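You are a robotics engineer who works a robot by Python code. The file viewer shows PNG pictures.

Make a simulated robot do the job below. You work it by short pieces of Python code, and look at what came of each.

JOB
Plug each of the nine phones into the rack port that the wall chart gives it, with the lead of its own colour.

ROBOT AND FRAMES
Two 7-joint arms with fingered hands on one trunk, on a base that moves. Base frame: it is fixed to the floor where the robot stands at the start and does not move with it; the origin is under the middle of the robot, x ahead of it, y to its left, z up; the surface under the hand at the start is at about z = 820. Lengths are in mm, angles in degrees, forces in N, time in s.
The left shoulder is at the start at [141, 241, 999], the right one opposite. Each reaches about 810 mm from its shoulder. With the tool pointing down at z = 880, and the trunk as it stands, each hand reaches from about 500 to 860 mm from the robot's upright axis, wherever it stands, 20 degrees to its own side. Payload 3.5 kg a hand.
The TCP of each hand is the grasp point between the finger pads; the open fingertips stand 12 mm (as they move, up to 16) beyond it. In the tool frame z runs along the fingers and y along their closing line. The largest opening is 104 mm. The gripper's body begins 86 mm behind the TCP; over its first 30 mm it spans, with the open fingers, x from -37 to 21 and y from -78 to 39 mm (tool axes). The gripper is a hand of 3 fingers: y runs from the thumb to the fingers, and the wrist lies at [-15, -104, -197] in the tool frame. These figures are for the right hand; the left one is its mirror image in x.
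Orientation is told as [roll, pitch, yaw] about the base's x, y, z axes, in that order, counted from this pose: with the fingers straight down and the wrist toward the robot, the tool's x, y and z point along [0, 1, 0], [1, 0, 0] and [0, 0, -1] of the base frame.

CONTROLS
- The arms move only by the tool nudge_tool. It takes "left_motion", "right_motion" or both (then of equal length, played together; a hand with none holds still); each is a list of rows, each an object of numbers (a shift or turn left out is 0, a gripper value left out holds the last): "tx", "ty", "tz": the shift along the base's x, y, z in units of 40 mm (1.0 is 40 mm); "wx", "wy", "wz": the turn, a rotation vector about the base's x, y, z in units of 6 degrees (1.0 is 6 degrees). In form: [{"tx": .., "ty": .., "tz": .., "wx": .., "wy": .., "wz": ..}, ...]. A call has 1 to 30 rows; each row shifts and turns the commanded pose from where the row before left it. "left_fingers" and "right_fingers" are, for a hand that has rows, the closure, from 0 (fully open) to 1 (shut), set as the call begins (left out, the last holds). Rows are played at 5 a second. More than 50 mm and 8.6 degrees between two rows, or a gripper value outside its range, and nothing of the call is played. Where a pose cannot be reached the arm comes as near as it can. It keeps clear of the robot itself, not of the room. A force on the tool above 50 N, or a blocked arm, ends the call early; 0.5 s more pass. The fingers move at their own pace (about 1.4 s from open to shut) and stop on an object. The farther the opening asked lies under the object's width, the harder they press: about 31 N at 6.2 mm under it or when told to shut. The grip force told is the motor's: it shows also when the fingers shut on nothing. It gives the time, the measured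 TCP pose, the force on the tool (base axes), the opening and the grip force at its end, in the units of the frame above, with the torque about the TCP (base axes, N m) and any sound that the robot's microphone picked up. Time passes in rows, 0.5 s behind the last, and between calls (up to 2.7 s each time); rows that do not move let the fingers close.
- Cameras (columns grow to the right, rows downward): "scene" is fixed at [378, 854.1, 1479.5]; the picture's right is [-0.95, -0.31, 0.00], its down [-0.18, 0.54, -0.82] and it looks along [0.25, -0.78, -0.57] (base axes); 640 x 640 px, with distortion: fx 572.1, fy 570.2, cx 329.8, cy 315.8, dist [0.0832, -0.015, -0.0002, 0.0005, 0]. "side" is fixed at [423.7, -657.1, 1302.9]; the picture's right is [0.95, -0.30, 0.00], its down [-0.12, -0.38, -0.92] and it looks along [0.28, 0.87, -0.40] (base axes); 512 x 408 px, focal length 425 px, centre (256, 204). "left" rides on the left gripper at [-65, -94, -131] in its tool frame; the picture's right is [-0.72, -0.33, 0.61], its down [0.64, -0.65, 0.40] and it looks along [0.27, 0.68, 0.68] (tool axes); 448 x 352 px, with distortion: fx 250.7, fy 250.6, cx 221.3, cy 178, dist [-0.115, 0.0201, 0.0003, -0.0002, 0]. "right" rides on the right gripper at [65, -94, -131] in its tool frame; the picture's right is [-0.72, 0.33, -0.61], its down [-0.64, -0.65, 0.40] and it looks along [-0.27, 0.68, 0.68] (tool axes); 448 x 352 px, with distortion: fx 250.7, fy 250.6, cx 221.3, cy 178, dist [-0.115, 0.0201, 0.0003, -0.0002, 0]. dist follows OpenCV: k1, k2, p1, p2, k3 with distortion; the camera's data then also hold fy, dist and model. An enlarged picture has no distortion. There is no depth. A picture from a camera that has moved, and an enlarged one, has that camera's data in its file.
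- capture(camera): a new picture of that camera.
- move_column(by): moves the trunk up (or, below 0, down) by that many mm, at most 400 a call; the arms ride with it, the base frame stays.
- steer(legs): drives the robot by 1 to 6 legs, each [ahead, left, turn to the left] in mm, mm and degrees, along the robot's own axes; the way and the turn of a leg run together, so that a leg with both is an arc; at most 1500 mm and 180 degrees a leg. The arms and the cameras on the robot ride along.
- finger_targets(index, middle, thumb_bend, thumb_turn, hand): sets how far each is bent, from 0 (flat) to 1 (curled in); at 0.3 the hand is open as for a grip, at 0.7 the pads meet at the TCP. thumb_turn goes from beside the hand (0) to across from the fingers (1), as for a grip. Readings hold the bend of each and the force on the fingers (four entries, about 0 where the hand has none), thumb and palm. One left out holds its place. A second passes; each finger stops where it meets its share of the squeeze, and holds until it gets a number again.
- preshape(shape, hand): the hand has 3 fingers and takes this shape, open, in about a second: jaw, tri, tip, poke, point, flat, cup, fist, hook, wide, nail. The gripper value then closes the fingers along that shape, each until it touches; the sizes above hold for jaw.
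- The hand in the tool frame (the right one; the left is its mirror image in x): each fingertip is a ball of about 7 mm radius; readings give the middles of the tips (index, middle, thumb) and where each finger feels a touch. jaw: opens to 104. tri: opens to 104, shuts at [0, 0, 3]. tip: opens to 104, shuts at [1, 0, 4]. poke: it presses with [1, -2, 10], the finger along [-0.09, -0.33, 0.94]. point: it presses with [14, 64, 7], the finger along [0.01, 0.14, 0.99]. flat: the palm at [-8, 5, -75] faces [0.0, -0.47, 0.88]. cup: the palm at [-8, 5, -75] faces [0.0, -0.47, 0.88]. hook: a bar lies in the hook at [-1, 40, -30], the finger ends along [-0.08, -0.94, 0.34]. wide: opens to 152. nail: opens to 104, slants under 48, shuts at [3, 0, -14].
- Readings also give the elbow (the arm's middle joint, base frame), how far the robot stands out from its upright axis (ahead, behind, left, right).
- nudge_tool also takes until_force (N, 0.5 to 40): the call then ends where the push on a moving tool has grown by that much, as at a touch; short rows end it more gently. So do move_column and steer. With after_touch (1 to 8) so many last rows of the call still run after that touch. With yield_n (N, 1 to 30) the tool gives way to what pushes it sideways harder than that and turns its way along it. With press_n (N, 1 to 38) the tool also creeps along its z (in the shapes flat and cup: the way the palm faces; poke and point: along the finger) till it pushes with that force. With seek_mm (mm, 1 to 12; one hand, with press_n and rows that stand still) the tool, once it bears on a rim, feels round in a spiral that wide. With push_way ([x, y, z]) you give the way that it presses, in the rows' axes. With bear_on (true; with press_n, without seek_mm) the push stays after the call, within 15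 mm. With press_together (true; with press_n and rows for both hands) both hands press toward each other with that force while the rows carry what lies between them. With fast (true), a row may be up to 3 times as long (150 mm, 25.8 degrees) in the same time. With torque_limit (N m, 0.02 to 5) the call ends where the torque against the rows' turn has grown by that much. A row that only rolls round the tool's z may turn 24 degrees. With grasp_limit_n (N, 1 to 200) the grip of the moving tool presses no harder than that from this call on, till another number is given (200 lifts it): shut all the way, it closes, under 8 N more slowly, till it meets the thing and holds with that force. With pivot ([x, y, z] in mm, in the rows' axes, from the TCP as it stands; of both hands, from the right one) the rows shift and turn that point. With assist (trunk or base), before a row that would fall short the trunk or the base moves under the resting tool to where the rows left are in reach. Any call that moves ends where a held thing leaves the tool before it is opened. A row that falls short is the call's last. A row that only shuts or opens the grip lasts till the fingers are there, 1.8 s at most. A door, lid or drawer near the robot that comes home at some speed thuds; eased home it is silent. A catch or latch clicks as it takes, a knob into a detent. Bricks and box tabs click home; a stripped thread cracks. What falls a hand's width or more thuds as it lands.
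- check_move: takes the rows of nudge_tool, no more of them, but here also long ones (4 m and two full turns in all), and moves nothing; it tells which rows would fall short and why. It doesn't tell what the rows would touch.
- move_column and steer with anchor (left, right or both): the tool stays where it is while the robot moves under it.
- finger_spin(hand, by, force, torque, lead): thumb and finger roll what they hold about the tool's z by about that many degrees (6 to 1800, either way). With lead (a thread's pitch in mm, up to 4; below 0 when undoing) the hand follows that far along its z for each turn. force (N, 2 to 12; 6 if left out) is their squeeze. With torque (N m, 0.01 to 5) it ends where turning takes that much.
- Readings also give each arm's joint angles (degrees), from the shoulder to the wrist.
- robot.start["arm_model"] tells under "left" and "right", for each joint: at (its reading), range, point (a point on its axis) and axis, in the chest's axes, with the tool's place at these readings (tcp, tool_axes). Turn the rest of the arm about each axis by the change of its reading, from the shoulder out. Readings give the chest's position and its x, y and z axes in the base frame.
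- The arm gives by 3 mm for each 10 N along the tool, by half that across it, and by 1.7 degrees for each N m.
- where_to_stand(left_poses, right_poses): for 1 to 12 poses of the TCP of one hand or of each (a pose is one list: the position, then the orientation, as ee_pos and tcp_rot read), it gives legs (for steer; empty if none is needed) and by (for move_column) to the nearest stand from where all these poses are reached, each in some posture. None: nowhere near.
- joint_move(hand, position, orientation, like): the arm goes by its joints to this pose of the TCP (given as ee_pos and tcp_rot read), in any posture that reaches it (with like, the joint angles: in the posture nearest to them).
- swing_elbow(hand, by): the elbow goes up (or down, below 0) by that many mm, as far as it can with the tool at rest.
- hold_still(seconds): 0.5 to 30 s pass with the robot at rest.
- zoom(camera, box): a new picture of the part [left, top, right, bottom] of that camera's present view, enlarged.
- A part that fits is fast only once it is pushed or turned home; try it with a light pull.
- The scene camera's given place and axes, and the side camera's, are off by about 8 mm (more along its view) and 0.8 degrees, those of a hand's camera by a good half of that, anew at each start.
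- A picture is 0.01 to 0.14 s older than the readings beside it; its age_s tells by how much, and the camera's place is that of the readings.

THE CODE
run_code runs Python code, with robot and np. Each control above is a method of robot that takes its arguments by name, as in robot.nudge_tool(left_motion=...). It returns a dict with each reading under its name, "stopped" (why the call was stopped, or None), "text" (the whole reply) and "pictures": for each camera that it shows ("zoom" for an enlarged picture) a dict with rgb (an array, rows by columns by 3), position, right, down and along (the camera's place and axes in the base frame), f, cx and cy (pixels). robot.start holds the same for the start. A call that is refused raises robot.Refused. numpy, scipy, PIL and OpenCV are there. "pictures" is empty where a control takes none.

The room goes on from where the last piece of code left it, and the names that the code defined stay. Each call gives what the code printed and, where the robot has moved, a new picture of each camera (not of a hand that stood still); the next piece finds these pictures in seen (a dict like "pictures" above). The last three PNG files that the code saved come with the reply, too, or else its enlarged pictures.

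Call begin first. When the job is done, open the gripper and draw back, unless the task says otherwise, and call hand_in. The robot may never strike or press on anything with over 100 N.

Request:
begin()

```text
The code runs in /workdir/runs/start0.
clock: 0.0
left_ee_pos: [397.9, 254.6, 1173.5]
left_tcp_rot: [0.0, 0.0, 0.0]
left_wrist_force: [-0.2, -0.5, -0.1]
left_torque: [0.04, -0.02, -0.01]
left_grip_width: 103.6
left_gripper_force: 0.1
left_shape: jaw
left_bend: [0.3, 0.3, 0.3, 0.97]
left_finger forces: [0.1, 0.0, 0.1, 0.0, 0.0, 0.0]
left_fingertips: [[-6.4, 58.2, 2.5], [10.9, 59.4, 3.7], [-0.8, -58.8, 2.7]]
left_joint angles: [167.2, 52.8, -76.3, 103.9, 110.8, -115.2, 57.3]
left_elbow: [246.0, 463.7, 1178.2]
right_ee_pos: [453.8, -130.8, 1102.2]
right_tcp_rot: [0.1, 0.0, 0.0]
right_wrist_force: [-0.2, 1.1, 0.0]
right_torque: [-0.01, -0.04, 0.04]
right_grip_width: 103.7
right_gripper_force: 0.1
right_shape: jaw
right_bend: [0.3, 0.3, 0.3, 0.97]
right_finger forces: [0.1, 0.1, 0.1, 0.1, 0.1, 0.1]
right_fingertips: [[5.7, 58.3, 2.9], [-10.9, 58.9, 4.1], [-0.2, -59.2, 1.7]]
right_joint angles: [142.4, 33.4, -62.0, 110.9, 95.9, -115.2, 77.8]
right_elbow: [358.6, -385.0, 1154.1]
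trunk travel left (down, up): [-100.0, 654.0]
robot x, y, heading: [-2.3, 0.7, -0.1]
stands out: [530.0, 240.0, 534.0, 456.0]
chest position: [122.6, -0.2, 1005.7]
chest axes: [[0.9405, 0.0, -0.3397], [0.0, 1.0, 0.0], [0.3397, 0.0, 0.9405]]
at 0 s; pictures: scene, right, left, side
```

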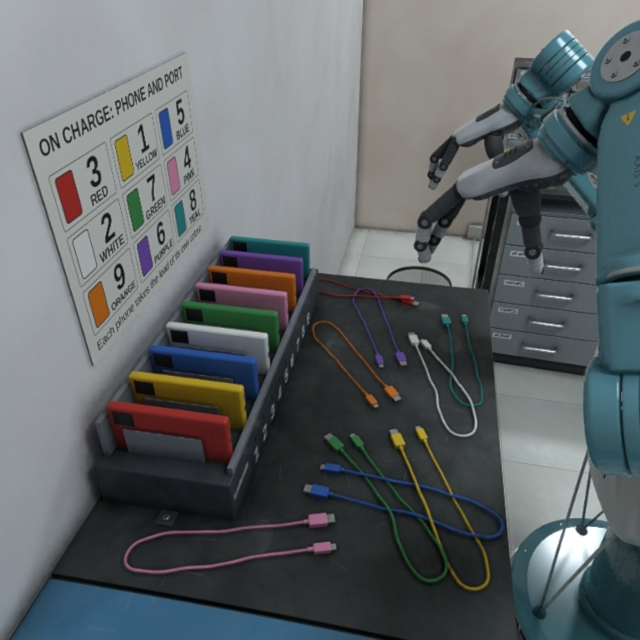

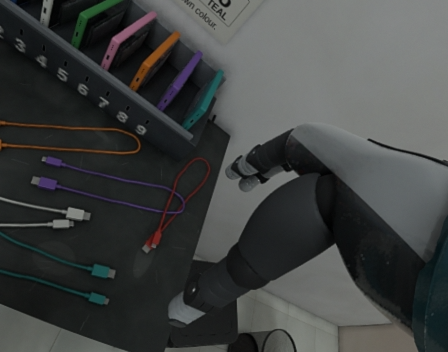

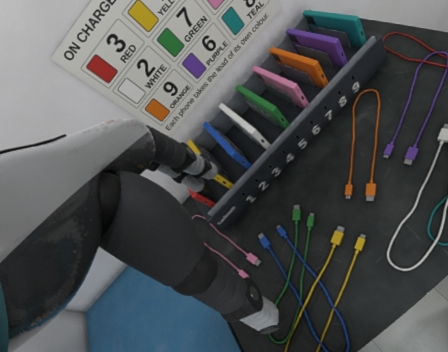

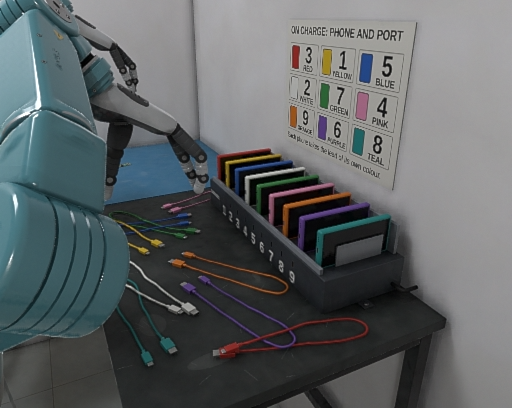

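```python
import numpy as np, cv2, json
from PIL import Image
print(robot.start.keys())
for k,v in robot.start['pictures'].items():
    print(k, {a:b for a,b in v.items() if a!='rgb'})
print(json.dumps(robot.start['arm_model'], default=lambda o: o.tolist()))
r=robot.zoom(camera='side', box=[200,130,420,330])
print({a:b for a,b in r['pictures']['zoom'].items() if a!='rgb'}, r['pictures']['zoom']['rgb'].shape)
r=robot.zoom(camera='left', box=[180,0,400,230])
r=robot.zoom(camera='scene', box=[0,40,260,380])
```

```text
dict_keys(['stopped', 'text', 'clock', 'left_ee_pos', 'left_tcp_rot', 'left_wrist_force', 'left_torque', 'left_grip_width', 'left_gripper_force', 'left_shape', 'left_bend', 'left_finger forces', 'left_fingertips', 'left_joint angles', 'left_elbow', 'right_ee_pos', 'right_tcp_rot', 'right_wrist_force', 'right_torque', 'right_grip_width', 'right_gripper_force', 'right_shape', 'right_bend', 'right_finger forces', 'right_fingertips', 'right_joint angles', 'right_elbow', 'trunk travel left (down, up)', 'robot x, y, heading', 'stands out', 'chest position', 'chest axes', 'pictures', 'arm_model'])
scene {'position': array([ 378. ,  854.1, 1479.5]), 'right': array([-0.9509, -0.3095,  0.    ]), 'down': array([-0.1768,  0.5432, -0.8208]), 'along': array([ 0.254 , -0.7804, -0.5713]), 'f': 572.1, 'cx': 329.8, 'cy': 315.8, 'fy': 570.2, 'dist': array([ 0.0832, -0.015 , -0.0002,  0.0005,  0.    ]), 'model': 'radial', 'age_s': 0.027}
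right {'position': array([ 358.3,  -66.6, 1233.9]), 'right': array([ 0.3255, -0.7206,  0.6121]), 'down': array([-0.6541, -0.6392, -0.4046]), 'along': array([ 0.6829, -0.2688, -0.6793]), 'f': 250.7, 'cx': 221.3, 'cy': 178.0, 'fy': 250.6, 'dist': array([-0.115 ,  0.0201,  0.0003, -0.0002,  0.    ]), 'model': 'radial', 'age_s': 0.015}
left {'position': array([ 305.5,  190.6, 1304.6]), 'right': array([-0.3268, -0.7188, -0.6136]), 'down': array([-0.6528,  0.6411, -0.4034]), 'along': array([ 0.6834,  0.2688, -0.6788]), 'f': 250.7, 'cx': 221.3, 'cy': 178.0, 'fy': 250.6, 'dist': array([-0.115 ,  0.0201,  0.0003, -0.0002,  0.    ]), 'model': 'radial', 'age_s': 0.041}
side {'position': array([ 423.7, -657.1, 1302.9]), 'right': array([ 0.9527, -0.304 ,  0.    ]), 'down': array([-0.1224, -0.3836, -0.9154]), 'along': array([ 0.2782,  0.872 , -0.4027]), 'f': 425.1, 'cx': 256.0, 'cy': 204.0, 'age_s': 0.014}
{"left": {"at": [167.16, 52.8, -76.34, 103.91, 110.8, -115.17, 57.31], "range": [[-66.0, 170.0], [-23.0, 147.0], [-147.0, 147.0], [2.0, 144.0], [-164.0, 164.0], [-115.0, 115.0], [-172.0, 172.0]], "point": [[20.0, 173.5, 0.0], [20.0, 240.5, 0.0], [32.2, 312.6, 53.3], [58.9, 463.9, 201.0], [54.3, 414.1, 280.2], [37.5, 269.9, 401.7], [83.5, 269.9, 371.6]], "axis": [[0.0, -1.0, 0.0], [-0.975, 0.0, 0.2223], [-0.1344, -0.7965, -0.5895], [0.9892, -0.1428, -0.0326], [0.0888, 0.7618, -0.6417], [-0.4601, -0.54, -0.7047], [-0.8373, 0.0, 0.5467]], "slides": [false, false, false, false, false, false, false], "tcp": [202.7, 254.8, 251.6], "tool_axes": [[0.0001, 1.0, 0.0001], [0.9405, -0.0001, 0.3397], [0.3397, 0.0001, -0.9405]]}, "right": {"at": [142.39, 33.41, -61.99, 110.88, 95.9, -115.17, 77.84], "range": [[-66.0, 170.0], [-23.0, 147.0], [-147.0, 147.0], [2.0, 144.0], [-164.0, 164.0], [-115.0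, 115.0], [-172.0, 172.0]], "point": [[20.0, -173.5, 0.0], [20.0, -240.5, 0.0], [66.1, -290.3, 59.8], [171.5, -385.4, 218.8], [161.9, -313.8, 278.3], [114.2, -146.3, 352.5], [160.3, -146.3, 322.4]], "axis": [[0.0, -1.0, 0.0], [0.7922, 0.0, -0.6102], [0.5094, -0.5506, 0.6613], [-0.8572, -0.392, 0.3339], [-0.252, 0.8849, 0.3918], [0.5348, -0.2101, 0.8185], [0.8372, 0.0, -0.547]], "slides": [false, false, false, false, false, false, false], "tcp": [279.4, -131.2, 202.4], "tool_axes": [[-0.0003, 1.0, -0.0004], [0.9406, 0.0005, 0.3394], [0.3394, -0.0003, -0.9406]]}}
{'position': array([ 423.7, -657.1, 1302.9]), 'right': array([ 0.9527, -0.304 ,  0.    ]), 'down': array([-0.1224, -0.3836, -0.9154]), 'along': array([ 0.2782,  0.872 , -0.4027]), 'f': 867.2, 'cx': 145.8, 'cy': 151.0, 'age_s': 0.014} (408, 512, 3)
at 0 s; pictures: 002_zoom.png, 003_zoom.png, 004_zoom.png
```

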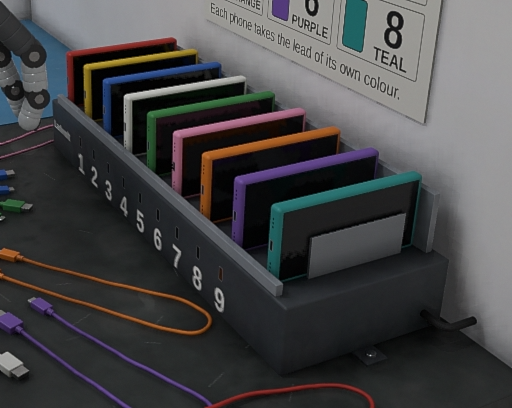

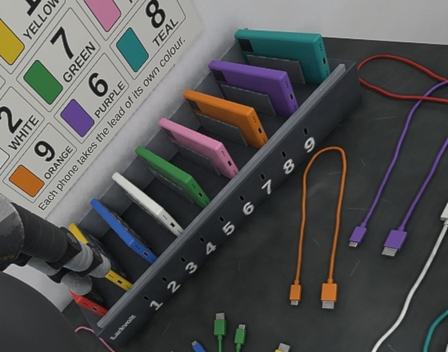

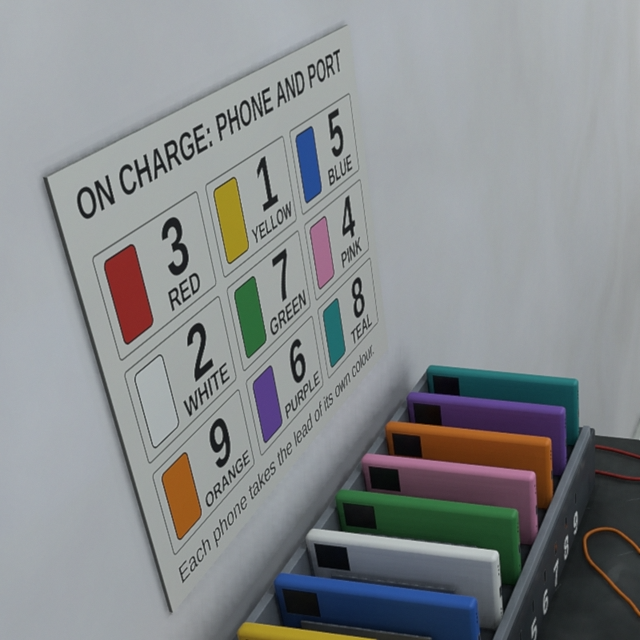

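```python
import time
from scipy.spatial.transform import Rotation as Rot
np.set_printoptions(precision=2, suppress=True, linewidth=160)
def camR(c):
    M=np.array([c['right'],c['down'],c['along']],float)
    U,_,Vt=np.linalg.svd(M); return U@Vt
def Kd(c):
    K=np.array([[c['f'],0,c['cx']],[0,c.get('fy',c['f']),c['cy']],[0,0,1.]])
    d=np.array(c.get('dist',np.zeros(5)),float)
    return K,d
def ray(c,uv):
    K,d=Kd(c)
    p=cv2.undistortPoints(np.array([[uv]],float),K,d)[0,0]
    v=camR(c).T@np.array([p[0],p[1],1.]); return np.array(c['position'],float), v/np.linalg.norm(v)
def onz(c,uv,z):
    o,v=ray(c,uv); return o+v*(z-o[2])/v[2]
def onplane(c,uv,p0,n):
    o,v=ray(c,uv); return o+v*np.dot(np.array(p0)-o,n)/np.dot(v,n)
def proj(c,P):
    K,d=Kd(c); P=np.atleast_2d(np.array(P,float))
    Q=(P-np.array(c['position']))@camR(c).T
    uv,_=cv2.projectPoints(Q,np.zeros(3),np.zeros(3),K,d); return uv[:,0,:]
def tri(obs):
    A=np.zeros((3,3));b=np.zeros(3);rs=[]
    for c,uv in obs:
        o,v=ray(c,uv);M=np.eye(3)-np.outer(v,v);A+=M;b+=M@o;rs.append((o,M))
    P=np.linalg.solve(A,b)
    return P,[float(np.linalg.norm(M@(P-o))) for o,M in rs]
def Z(cam,box):
    return robot.zoom(camera=cam,box=[int(round(b)) for b in box])['pictures']['zoom']
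def save(img,name,s=1):
    if isinstance(img,dict): img=img['rgb']
    if s!=1: img=cv2.resize(img,None,fx=s,fy=s,interpolation=cv2.INTER_CUBIC)
    Image.fromarray(np.ascontiguousarray(img).astype(np.uint8)).save(name)
a=Z('side',[245,225,330,293]); save(a,'a.png',2)
b=Z('left',[240,185,380,295]); save(b,'b.png',2)
c=Z('scene',[290,400,450,560]); save(c,'c.png',1.5)
```

```text
at 0 s; pictures: a.png, b.png, c.png
```

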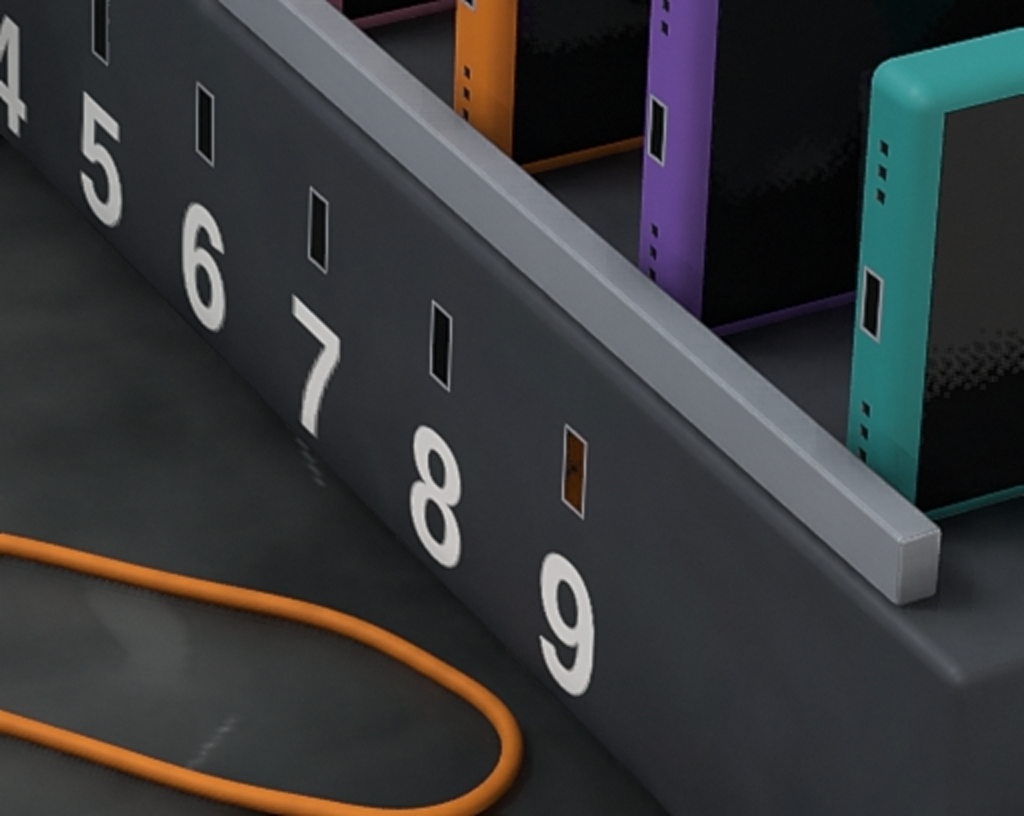

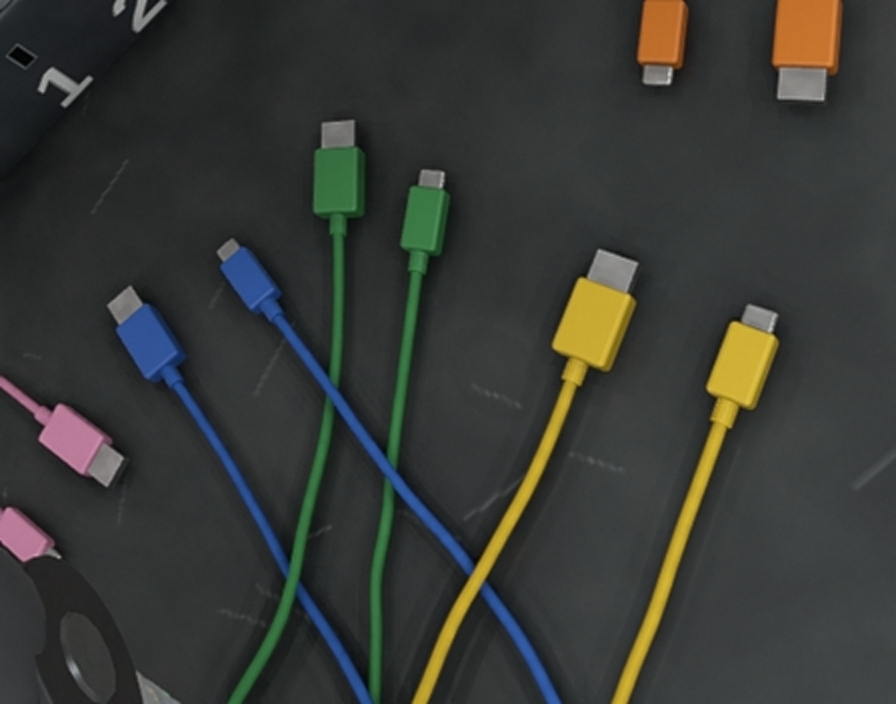

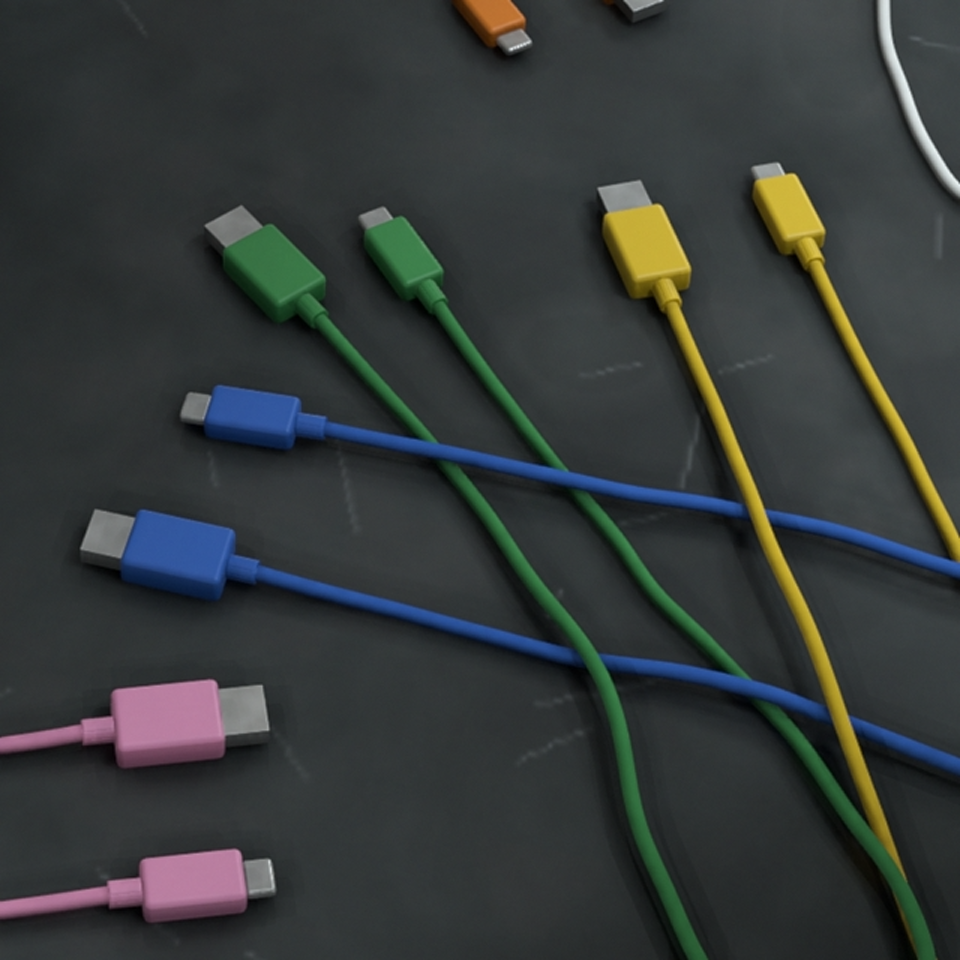

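```python
a=Z('right',[100,85,175,145]); save(a,'a.png',2)
b=Z('left',[310,50,385,110]); save(b,'b.png',2)
c=Z('scene',[300,260,500,460]); save(c,'c.png',1.5)
```

```text
at 0 s; pictures: a.png, b.png, c.png
```

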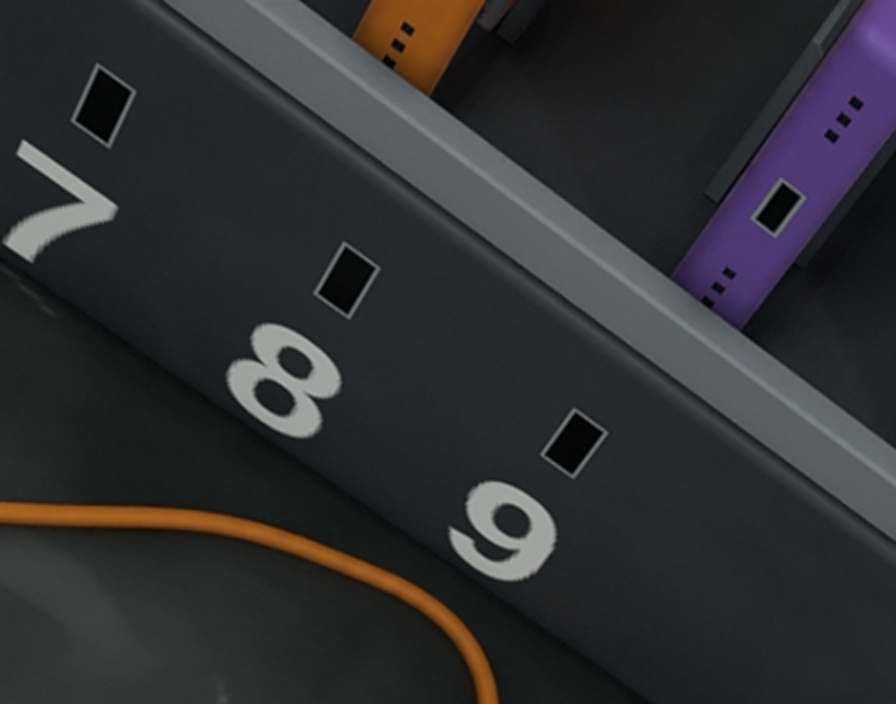

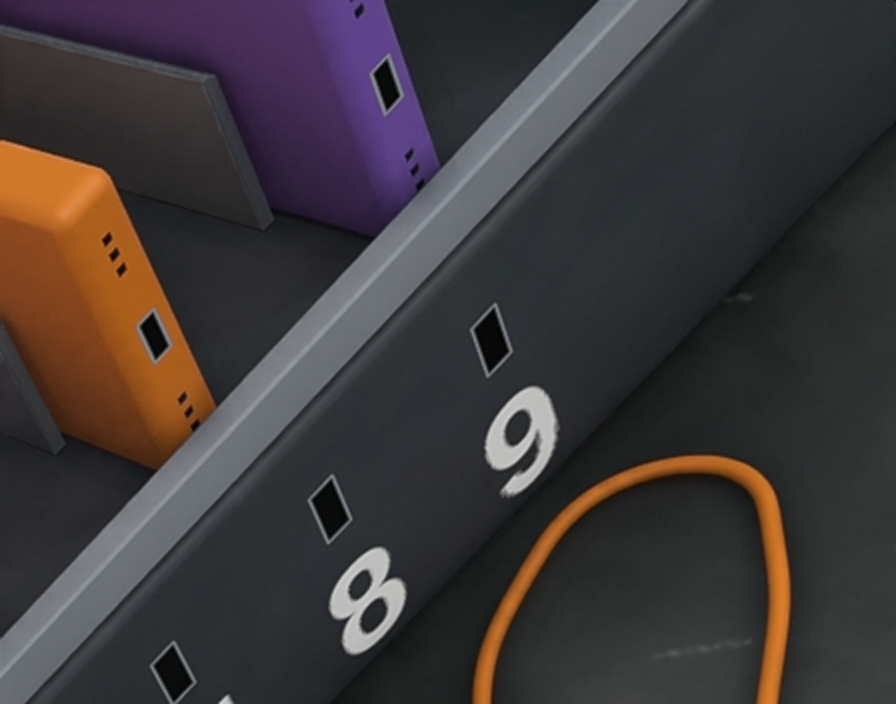

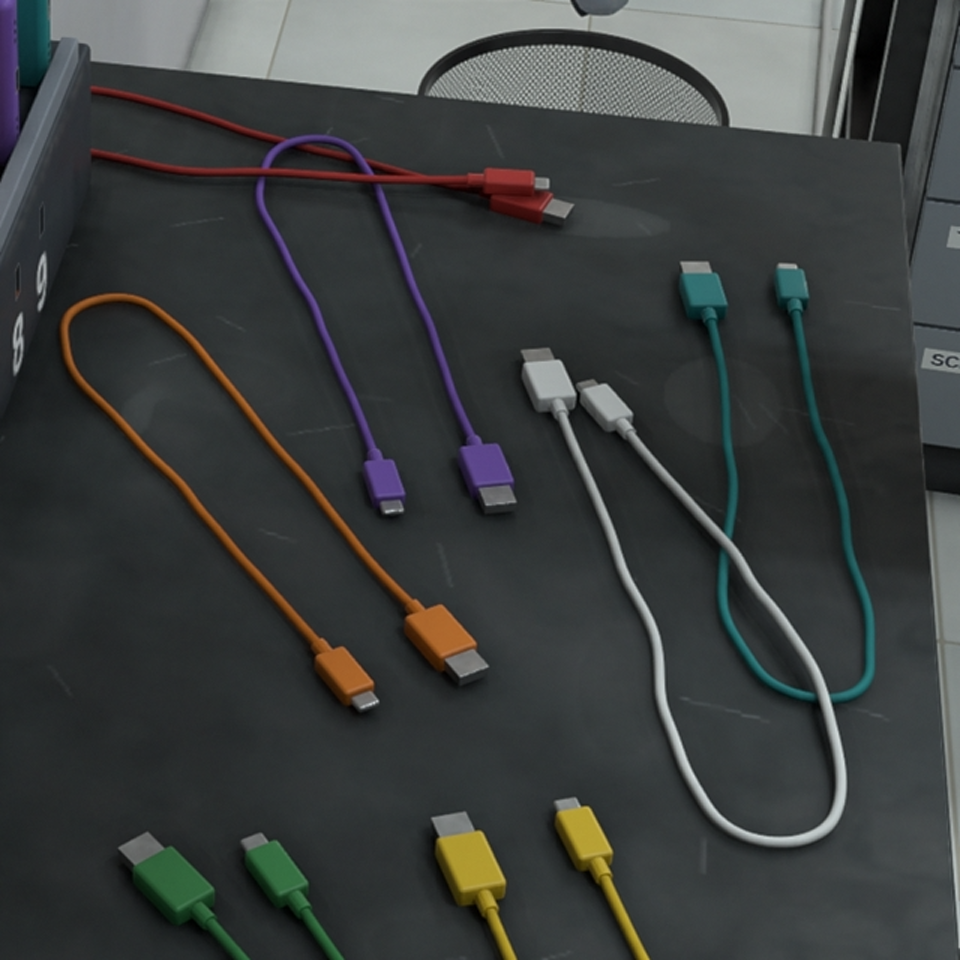

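```python
S=robot.start['pictures']
zs=Z('side',[245,225,330,293]); zr=Z('right',[100,85,175,145]); zl=Z('left',[310,50,385,110])
h=lambda u,v,s=2:((u+0.5)/s-0.5,(v+0.5)/s-0.5)
for nm,ps,pr,pl in [('9',(574,471),(574,442),(491,340)),('8',(441,345),(347,280),(330,509)),('7',(318,229),(104,105),(172,673)),('purple',(657,129),(778,207),(386,85))]:
    print(nm,tri([(zs,h(*ps)),(zr,h(*pr)),(zl,h(*pl))]), tri([(zr,h(*pr)),(zl,h(*pl))]))
print('corners 9')
for ps,pr,pl in [((567,425),(575,408),(472,318)),((587,443),(607,433),(496,303)),((584,518),(573,477),(511,358)),((563,500),(541,453),(487,376))]:
    print(tri([(zs,h(*ps)),(zr,h(*pr)),(zl,h(*pl))]))
sc=S['scene']
for nm,uv in dict(pinkA=(319,520),pinkC=(322,548),blueA=(320,491),blueC=(332,469),greenA=(335,443),greenC=(357,441),yelA=(397,439),yelC=(421,434),orA=(391,392),orC=(371,400),purA=(401,357),purC=(380,359),whA=(414,340),whC=(426,344),tealA=(446,320),tealC=(465,319),redA=(408,302),redC=(406,297),tabFL=(508,560),tabFR=(488,290),tabBL=(52,575),rackFL=(232,520),rackBL=(104,498)).items():
    print(nm,onz(sc,uv,824))
```

```text
9 (array([702.94, -17.73, 871.14]), [2.2601720301102315, 5.13808073564861, 4.013024783336328]) (array([717.83, -20.96, 855.64]), [0.4430266867071493, 0.44302668670703443])
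8 (array([696.92,  25.22, 871.  ]), [2.495860797843416, 5.393180482054779, 4.0547142566981735]) (array([711.61,  23.5 , 855.44]), [0.36701697308023135, 0.36701697308026016])
7 (array([690.97,  68.36, 870.97]), [2.77330705641705, 5.655807984617981, 4.104077510857946]) (array([705.63,  68.17, 855.32]), [0.2643381582589843, 0.2643381582587108])
purple (array([713.39, -20.39, 932.1 ]), [2.29995604343442, 5.079892356141974, 4.0374144129081015]) (array([728.71, -23.67, 918.91]), [0.33622298877882567, 0.3362229887786946])
corners 9
(array([702.51, -15.38, 878.83]), [2.164661320665363, 4.514144224781274, 3.7102272788826194])
(array([703.36, -21.1 , 878.  ]), [2.228077069998348, 5.13370467942039, 4.012198127125998])
(array([703.53, -20.52, 863.45]), [2.323189550588909, 5.518608943306681, 4.2907042056197575])
(array([702.63, -14.56, 863.98]), [2.2504802087910694, 5.080035830453181, 3.958578654273098])
pinkA [537.   411.64 824.  ]
pinkC [520.41 448.38 824.  ]
blueA [550.58 367.82 824.  ]
blueC [546.47 326.33 824.  ]
greenA [557.3  277.84 824.  ]
greenC [526.74 263.61 824.  ]
yelA [469.95 240.62 824.  ]
yelC [437.19 218.92 824.  ]
orA [502.22 140.47 824.  ]
orC [529.19 169.78 824.  ]
purA [506.03  43.44 824.  ]
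purC [540.8   60.88 824.  ]
whA [493.6  -14.32 824.  ]
whC [469.98  -9.04 824.  ]
tealA [446.46 -98.64 824.  ]
tealC [ 411.48 -113.66  824.  ]
redA [ 530.8  -139.41  824.  ]
redC [ 538.68 -156.95  824.  ]
tabFL [299.25 390.83 824.  ]
tabFR [ 378.97 -237.43  824.  ]
tabBL [816.33 576.46 824.  ]
rackFL [645.87 446.42 824.  ]
rackBL [826.47 466.29 824.  ]
at 0 s; pictures: 011_zoom.png, 012_zoom.png, 013_zoom.png
```

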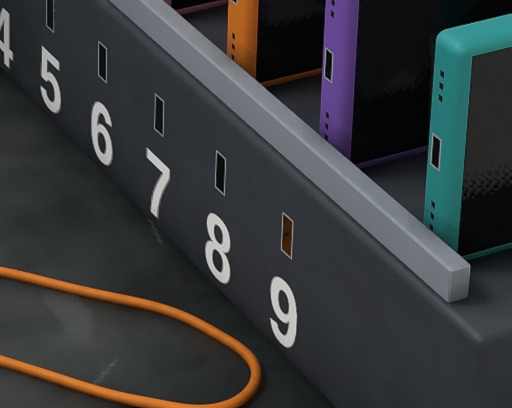

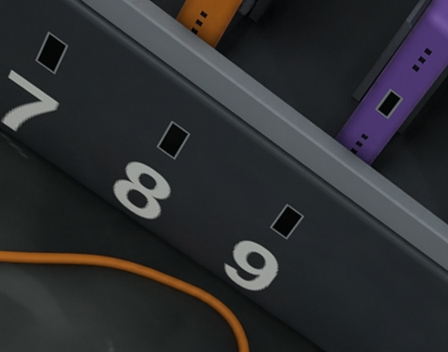

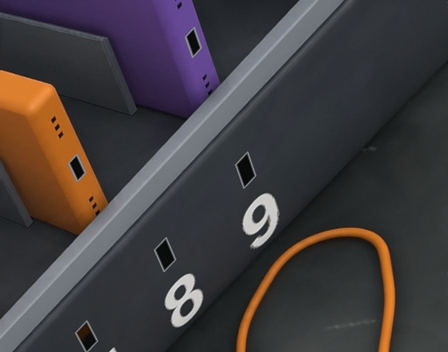

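```python
LAST={}
def keep(r):
    LAST.update({k:v for k,v in r.items() if k not in('pictures','text')}); return r
keep(robot.start)
R0=np.array([[0,1,0],[1,0,0],[0,0,-1.]]).T
def rpy2R(rpy): return Rot.from_euler('xyz',rpy,degrees=True).as_matrix()@R0
def R2rpy(R): return Rot.from_matrix(R@R0.T).as_euler('xyz',degrees=True)
def pose(hand,r=None):
    r=r or LAST
    return np.array(r[hand+'_ee_pos'],float), rpy2R(r[hand+'_tcp_rot'])
def grid(c,hand,xpl=0,s=2):
    p,R=pose(hand); img=cv2.resize(c['rgb'],None,fx=s,fy=s,interpolation=cv2.INTER_CUBIC).copy()
    def L(a,b,col):
        uv=(proj(c,[p+R@np.array(a),p+R@np.array(b)])+0.5)*s-0.5
        cv2.line(img,tuple(np.round(uv[0]).astype(int).tolist()),tuple(np.round(uv[1]).astype(int).tolist()),col,1,cv2.LINE_AA)
    for y in range(-60,61,20): L([xpl,y,20],[xpl,y,-140],(255,0,0) if y==0 else (255,255,0))
    for z in range(-140,21,20): L([xpl,-60,z],[xpl,60,z],(255,0,0) if z==0 else (255,255,0))
    return img
ims=[]
for sh in ['jaw','tip','nail']:
    keep(robot.preshape(shape=sh,hand='right'))
    r=keep(robot.nudge_tool(right_motion=[{}]*6,right_fingers=0.85))
    print(sh,r['right_grip_width'],r['right_fingertips'],r['right_bend'],r['right_ee_pos'])
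    z=Z('side',[70,70,230,200]); save(grid(z,'right'),sh+'.png')
print(r['text'])
```

```text
jaw 15.8 [[6.2, 13.9, 4.3], [-10.5, 15.0, 4.9], [0.3, -15.5, 3.3]] [0.64, 0.64, 0.64, 1.0] [453.8, -130.8, 1102.2]
tip 15.8 [[-0.1, 13.6, 3.9], [-8.9, -3.7, -47.0], [-0.6, -16.5, 3.2]] [0.64, 0.93, 0.63, 1.0] [453.8, -130.8, 1102.2]
nail 16.1 [[3.4, 14.7, -14.1], [-8.9, -3.7, -47.0], [2.4, -15.3, -15.3]] [0.73, 0.93, 0.5, 1.0] [453.8, -130.8, 1102.2]
clock: 11.6
left_ee_pos: [397.9, 254.7, 1173.4]
left_tcp_rot: [0.0, 0.0, 0.0]
left_wrist_force: [0.1, 0.3, 0.0]
left_mean force: [0.24, 0.03, 0.17]
left_torque: [-0.02, -0.02, 0.0]
left_grip_width: 103.6
left_gripper_force: 0.0
left_shape: jaw
left_bend: [0.3, 0.3, 0.3, 0.97]
left_finger forces: [0.0, 0.1, 0.0, 0.0, 0.1, 0.0]
left_fingertips: [[-6.4, 58.2, 2.5], [10.9, 59.4, 3.7], [-0.8, -58.8, 2.7]]
left_joint angles: [167.2, 52.8, -76.3, 103.9, 110.8, -115.2, 57.3]
left_elbow: [246.0, 463.7, 1178.2]
right_ee_pos: [453.8, -130.8, 1102.2]
right_tcp_rot: [0.1, 0.0, 0.0]
right_wrist_force: [0.0, 0.7, 0.6]
right_mean force: [-0.13, 0.0, -0.03]
right_torque: [-0.02, -0.01, 0.01]
right_grip_width: 16.1
right_gripper_force: 0.0
right_shape: nail
right_bend: [0.73, 0.93, 0.5, 1.0]
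right_finger forces: [0.0, 0.0, 0.1, 0.2, 0.0, 0.0]
right_fingertips: [[3.4, 14.7, -14.1], [-8.9, -3.7, -47.0], [2.4, -15.3, -15.3]]
right_joint angles: [142.4, 33.4, -62.0, 110.9, 95.9, -115.2, 77.8]
right_elbow: [358.6, -385.0, 1154.1]
right joints allow a turn about the tool's z of: [50.0, -140.0]
trunk travel left (down, up): [-100.0, 654.0]
robot x, y, heading: [-2.3, 0.7, -0.1]
stands out: [512.0, 240.0, 534.0, 456.0]
chest position: [122.6, -0.2, 1005.7]
chest axes: [[0.9405, 0.0, -0.3397], [0.0, 1.0, 0.0], [0.3397, 0.0, 0.9405]]
at 12 s; pictures: scene, right, side, jaw.png, tip.png, nail.png
```

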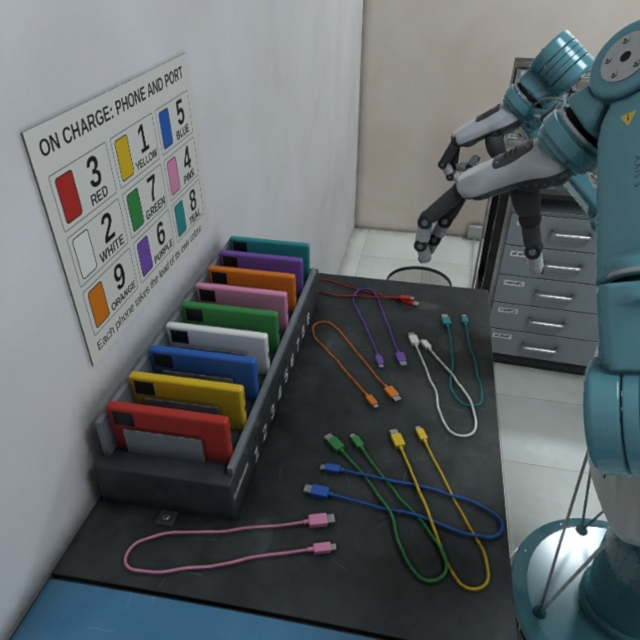

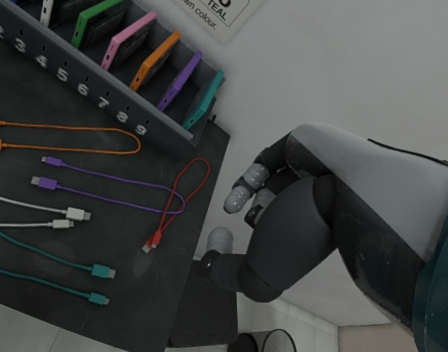

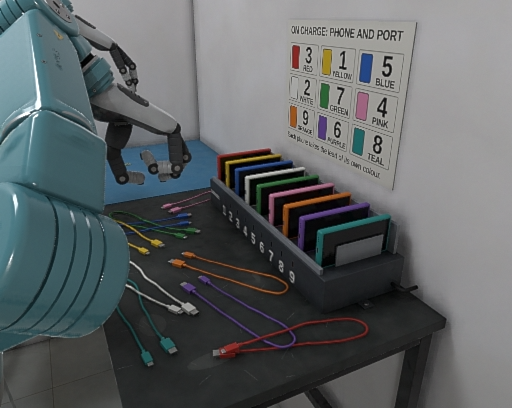

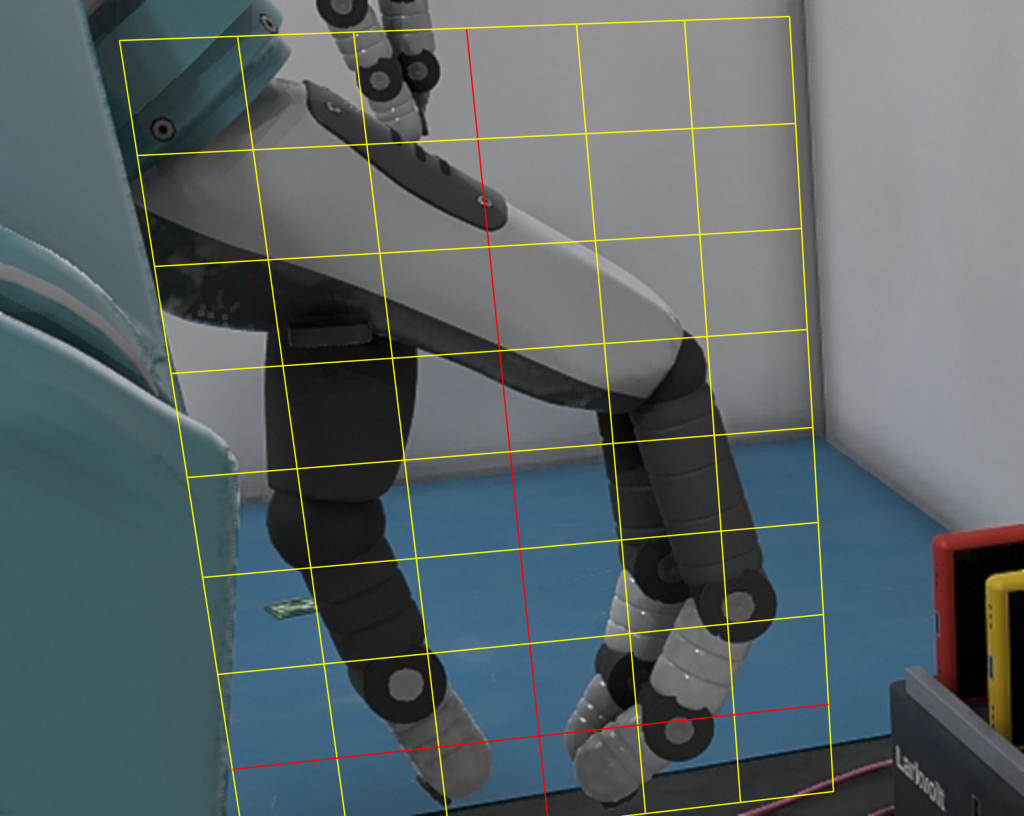

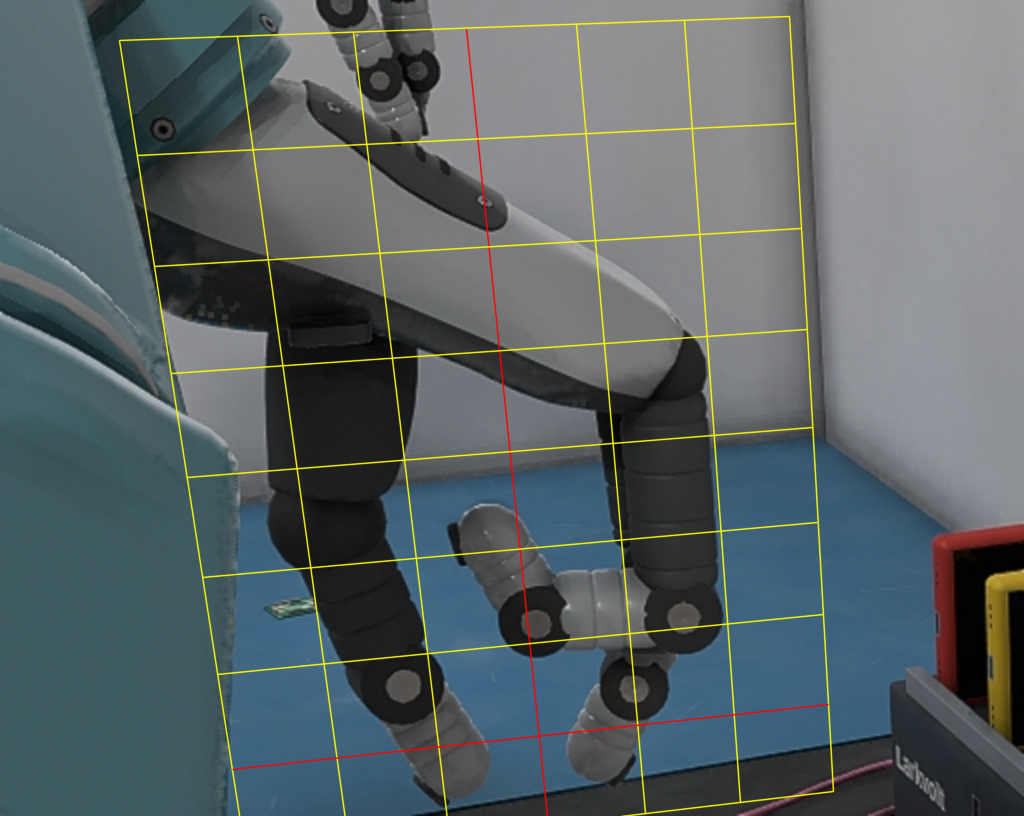

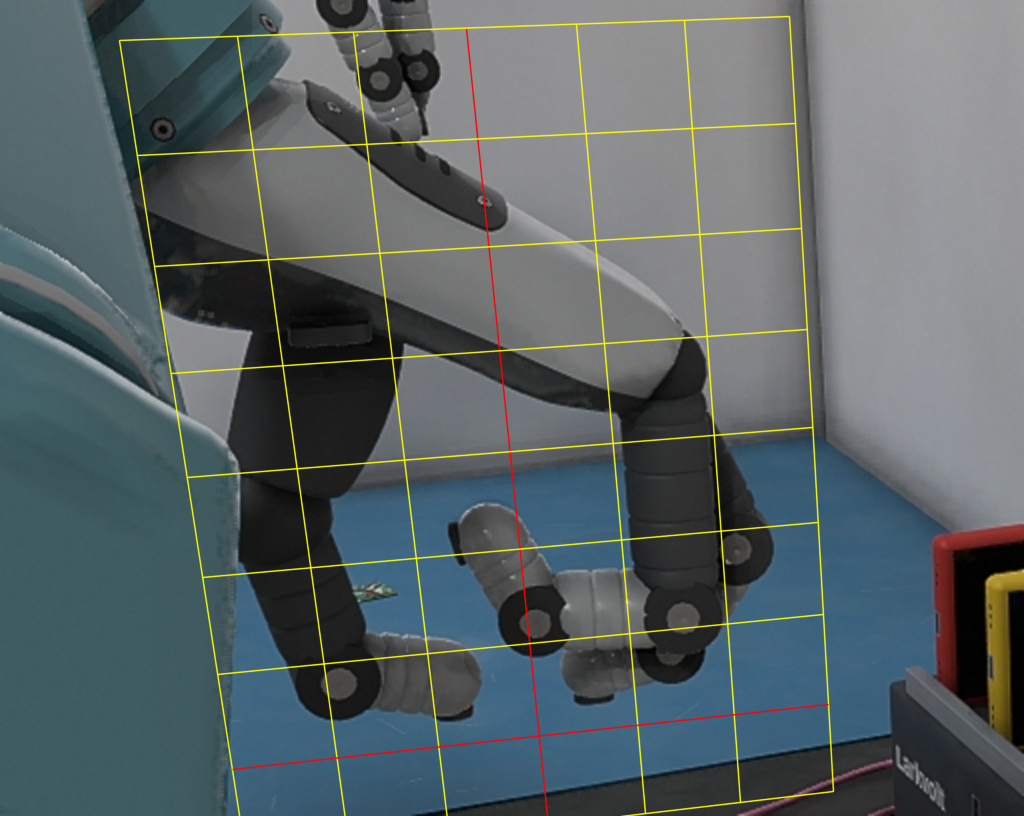

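```python
AM=robot.start['arm_model']
def chest(r=None):
    r=r or LAST
    A=np.array(r['chest axes'],float).T; U,_,Vt=np.linalg.svd(A)
    return np.array(r['chest position'],float),U@Vt
_M={}
for hd in('left','right'):
    m=AM[hd]; ax=np.array(m['axis'],float); ax/=np.linalg.norm(ax,axis=1)[:,None]
    T=np.array(m['tool_axes'],float).T; U,_,Vt=np.linalg.svd(T)
    _M[hd]=(np.array(m['at'],float),np.array(m['range'],float),np.array(m['point'],float),ax,np.array(m['tcp'],float),U@Vt)
def rod(a,t):
    K=np.array([[0,-a[2],a[1]],[a[2],0,-a[0]],[-a[1],a[0],0]]); return np.eye(3)+np.sin(t)*K+(1-np.cos(t))*K@K
def fk(hd,q,ch=None):
    at,rg,pt,ax,tcp,T=_M[hd]; cp,cR=ch or chest()
    R=cR.copy();t=cp.copy();P=[];A=[]
    for i in range(7):
        P.append(R@pt[i]+t);A.append(R@ax[i])
        Ri=rod(ax[i],np.radians(q[i]-at[i])); t=t+R@(pt[i]-Ri@pt[i]); R=R@Ri
    return R@tcp+t,R@T,np.array(P),np.array(A)
def ik(hd,p,R,q0,ch=None,it=60,center=0.05):
    rg=_M[hd][1]; q=np.array(q0,float); mid=rg.mean(1); hw=(rg[:,1]-rg[:,0])/2
    for k in range(it):
        pp,RR,P,A=fk(hd,q,ch)
        e=np.r_[(p-pp)/200,Rot.from_matrix(R@RR.T).as_rotvec()]
        J=np.vstack([np.cross(A,pp-P).T/200,A.T])
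        Jp=J.T@np.linalg.inv(J@J.T+1e-3*np.eye(6))
        u=(q-mid)/hw
        dq=Jp@e+(np.eye(7)-Jp@J)@(-center*u**5*3)
        n=np.abs(dq).max()
        if n>0.3: dq*=0.3/n
        q=np.clip(q+np.degrees(dq),rg[:,0],rg[:,1])
    pp,RR,P,A=fk(hd,q,ch)
    err=(np.linalg.norm(p-pp),np.degrees(np.linalg.norm(Rot.from_matrix(R@RR.T).as_rotvec())))
    return q,err,P,float(np.min(np.minimum(q-rg[:,0],rg[:,1]-q)))
def iks(hd,p,R,n=12,ch=None,seed=0):
    rg=_M[hd][1]; rs=np.random.RandomState(seed); out=[]
    for i in range(n):
        q,err,P,mg=ik(hd,p,R,rg[:,0]+(rg[:,1]-rg[:,0])*(0.15+0.7*rs.rand(7)),ch)
        if err[0]<2 and err[1]<1 and not any(np.abs(q-o[0]).max()<25 for o in out): out.append((q,mg,P[3],P[5]))
    return sorted(out,key=lambda o:-o[1])
def unit(v): v=np.array(v,float); return v/np.linalg.norm(v)
def hv(deg): return np.array([np.cos(np.radians(deg)),np.sin(np.radians(deg)),0.])
UP=np.array([0,0,1.])
def frame(y,z):
    z=unit(z); y=unit(y-np.dot(y,z)*z); return np.array([np.cross(y,z),y,z]).T
def Rpick(hd,head,th):
    a=hv(head); w=np.cross(UP,a); t=np.radians(th)
    return frame(w if hd=='left' else -w, np.cos(t)*a-np.sin(t)*UP)
def Rins(hd,th,head=8):
    return frame(-UP,hv(head+(-th if hd=='left' else th)))
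print(fk('left',LAST['left_joint angles'])[0],fk('right',LAST['right_joint angles'])[0])
for nm,p,R in [('ins9',[690,-18,870],Rins('left',45)),('ins1',[641,331,870],Rins('left',45)),('pickyel',[470,240,827],Rpick('left',-80,45)),('pickblue',[550,367,827],Rpick('left',0,45)),('pickteal',[411,-113,827],Rpick('left',-90,45)),('pickor',[502,140,827],Rpick('left',110,90)),('pickpink',[537,411,827],Rpick('left',188,90))]:
    print(nm,R2rpy(R))
    for o in iks('left',np.array(p,float),R): print('   ',o[0].round(0),round(o[1]),o[2].round(0),o[3].round(0))
```

```text
[ 398.46  254.66 1173.79] [ 454.05 -131.49 1101.08]
solution.py:74: UserWarning: Gimbal lock detected. Setting third angle to zero since it is not possible to uniquely determine all angles.
ins9 [-143.   90.    0.]
    [ 106.   27.  -90.  102.   47.  -50. -127.] 42 [423. 350. 979.] [523.  89. 974.]
    [ 128.   22. -117.  102.   47.  -34. -105.] 30 [ 421.  329. 1075.] [523.  89. 974.]
    [  96.   26.  -77.  102. -136.   57.   44.] 28 [419. 345. 936.] [523.  89. 974.]
    [ 54. -19. -12. 102.   7. -89. 163.] 4 [325. 135. 782.] [523.  89. 974.]
ins1 [-143.   90.    0.]
    [ 44.  68. -14. 108. -92.  55. -16.] 36 [216. 517. 902.] [474. 438. 974.]
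    [100.  82. -84. 108. -77.  35. -19.] 36 [212. 535. 990.] [474. 438. 974.]
    [-23. 104.  31. 108. -61.  24. -28.] 36 [ 220.  529. 1046.] [474. 438. 974.]
    [-12. 114.  12. 108. -33.  15. -50.] 33 [ 232.  514. 1092.] [474. 438. 974.]
    [-15. 109.  19. 108. 131. -19. 143.] 29 [ 226.  522. 1071.] [474. 438. 974.]
    [ 45.  32.  16. 108.  64. -93. 154.] 18 [273. 406. 782.] [474. 438. 974.]
    [ -10.  136.   -7.  108. -123.  -22.   52.] 11 [ 273.  454. 1169.] [474. 438. 974.]
    [135. -12. 123. 108. -65. -91.  47.] 11 [ 419.  202. 1114.] [474. 438. 974.]
pickyel [-45.   0.  10.]
    [  7. 131. -22. 142. 126.  22.  34.] 2 [ 208.  475. 1179.] [341. 370. 956.]
    [   5.  135.  -23.  142.  -59.  -26. -139.] 2 [ 220.  461. 1191.] [341. 370. 956.]
    [  76.   99.  -70.  142. -122.   25.  -92.] 2 [ 130.  542. 1018.] [341. 370. 956.]
    [ 44. 103. -41. 142.  47. -18. 101.] 2 [ 140.  538. 1055.] [341. 370. 956.]
    [  9.  48.  22. 142.  68. -70.  58.] 2 [130. 471. 803.] [341. 370. 956.]
    [   1.   59.   23.  142. -112.   58. -117.] 2 [119. 504. 851.] [341. 370. 956.]
    [ 148.  -13.  135.  143.  -63.  -92. -100.] 1 [ 389.  191. 1166.] [341. 370. 956.]
pickblue [-45.   0.  90.]
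    [  37.   -9.   10.  138.  141.   97. -112.] 6 [259. 200. 722.] [400. 262. 956.]
    [ 37.  -6.   8. 138. -38. -99.  70.] 6 [257. 213. 720.] [400. 263. 956.]
    [ -19.  140.   16.  138.   47.  -80. -157.] 6 [ 313.  428. 1165.] [400. 263. 956.]
    [ 108.   69.  -98.  138. -149.  108.  -10.] 6 [276. 512. 989.] [400. 263. 956.]
    [  77.   67.  -64.  138.   23. -113.  158.] 2 [267. 508. 934.] [400. 263. 956.]
pickteal [-45.   0.   0.]
    [ 76.  12. -76. 137.  17. -93. 117.] 7 [395. 274. 836.] [307.  37. 956.]
    [ 46.  -1. -57. 137.   3. -99.  83.] 7 [287. 209. 735.] [307.  37. 956.]
    [ 104.   14.  -96.  137. -155.   82.  -36.] 7 [439. 284. 963.] [307.  37. 956.]
    [ 154.   -8. -128.  137.   22.  -57. -159.] 7 [ 366.  176. 1192.] [307.  37. 956.]
pickor [   0.    0. -160.]
    [ 120.   30. -101.   84.  -45.   97.   73.] 18 [ 414.  365. 1042.] [ 605.  162. 1024.]
    [ 111.   30.  -88.   84.  127. -103. -101.] 12 [ 416.  367. 1007.] [ 605.  162. 1024.]
pickpink [  0.   0. -82.]
    [-23. 119.  24.  79. -25.  70.  87.] 28 [ 267.  499. 1095.] [ 537.  516. 1024.]
    [103.  72. -76.  79. -58.  87. 106.] 28 [259. 519. 992.] [ 537.  516. 1024.]
    [-38. 111.  50.  79. 140. -76. -83.] 24 [ 259.  515. 1051.] [ 537.  517. 1024.]
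    [ 88.  70. -54.  79. 116. -92. -71.] 23 [263. 516. 967.] [ 537.  517. 1024.]
    [ 136.    3.  120.   79. -106. -100. -152.] 15 [ 418.  281. 1116.] [ 537.  517. 1024.]
at 12 s; pictures: none, as the robot has not moved
```

```python
import warnings; warnings.filterwarnings('ignore')
def rows_between(p0,R0_,p1,R1,step=30,dstep=6,n=None):
    d=np.array(p1,float)-p0; rv=Rot.from_matrix(R1@R0_.T).as_rotvec(degrees=True)
    n=n or max(1,int(np.ceil(max(np.linalg.norm(d)/step,np.linalg.norm(rv)/dstep))))
    return [dict(tx=float(d[0]/n/40),ty=float(d[1]/n/40),tz=float(d[2]/n/40),wx=float(rv[0]/n/6),wy=float(rv[1]/n/6),wz=float(rv[2]/n/6)) for i in range(n)]
def nudge(hand,rows,fingers=None,**kw):
    a={hand+'_motion':rows}
    if fingers is not None: a[hand+'_fingers']=float(fingers)
    r=keep(robot.nudge_tool(**a,**kw))
    if r['stopped']: print('STOPPED:',r['stopped'])
    return r
def perr(hand,p,R):
    p0,Rc=pose(hand); return np.array(p)-p0, Rot.from_matrix(R@Rc.T).as_rotvec(degrees=True)
def move(hand,p=None,R=None,step=30,dstep=6,fingers=None,tail=0,**kw):
    p0,Rc=pose(hand); p=p0 if p is None else np.array(p,float); R=Rc if R is None else R
    rows=rows_between(p0,Rc,p,R,step,dstep)+[{}]*tail
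    while rows:
        r=nudge(hand,rows[:30],fingers,**kw); rows=rows[30:]
        if r['stopped']: break
    e,w=perr(hand,p,R)
    if not r['stopped'] and (np.linalg.norm(e)>4 or np.linalg.norm(w)>2): print('SHORT',e,w)
    return r
def check(hand,wps,step=30,dstep=6):
    p0,Rc=pose(hand); rows=[]
    for p,R in wps:
        rows+=rows_between(p0,Rc,p,R,step=200,dstep=30); p0,Rc=np.array(p,float),R
    return robot.check_move(**{hand+'_motion':rows})['text']
def st(hand):
    p,R=pose(hand); print(hand,p,'z',R[:,2],'y',R[:,1],'q',LAST[hand+'_joint angles'],'F',LAST[hand+'_wrist_force'],'w',LAST[hand+'_grip_width'],LAST[hand+'_gripper_force'])
keep(robot.preshape(shape='tip',hand='right')); keep(robot.preshape(shape='tip',hand='left'))
r=keep(robot.move_column(by=120)); print(r['text'])
```

```text
clock: 15.6
left_ee_pos: [397.8, 254.9, 1292.9]
left_tcp_rot: [-0.1, 0.1, 0.0]
left_wrist_force: [-0.4, -0.2, 0.5]
left_torque: [0.01, 0.0, -0.01]
left_grip_width: 100.4
left_gripper_force: 0.0
left_shape: tip
left_bend: [0.31, 0.93, 0.3, 0.97]
left_finger forces: [0.0, 0.0, 0.0, 0.1, 0.0, 0.0]
left_fingertips: [[0.7, 55.8, 3.0], [8.8, -1.8, -47.1], [-0.4, -60.1, 1.1]]
left_joint angles: [150.0, 49.3, -71.7, 98.1, 102.3, -115.3, 52.8]
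left_elbow: [230.9, 452.3, 1288.1]
right_ee_pos: [454.1, -132.2, 1220.4]
right_tcp_rot: [0.0, 0.3, 0.1]
right_wrist_force: [-0.5, 0.1, 0.5]
right_torque: [0.01, -0.01, 0.01]
right_grip_width: 98.9
right_gripper_force: 0.0
right_shape: tip
right_bend: [0.3, 0.93, 0.33, 0.97]
right_finger forces: [0.0, 0.1, 0.1, 0.1, 0.0, 0.0]
right_fingertips: [[0.8, 58.1, 1.6], [-8.9, -3.7, -47.0], [-0.8, -59.2, 2.4]]
right_joint angles: [128.8, 30.8, -60.9, 103.1, 86.9, -115.3, 69.5]
right_elbow: [328.5, -370.6, 1253.9]
trunk travel left (down, up): [-220.0, 534.0]
robot x, y, heading: [-2.2, 0.7, -0.1]
stands out: [521.0, 240.0, 524.0, 445.0]
chest position: [72.9, -0.1, 1124.4]
chest axes: [[0.9791, 0.0, -0.2032], [0.0, 1.0, 0.0], [0.2032, 0.0, 0.9791]]
at 16 s; pictures: scene, right, left, side
```

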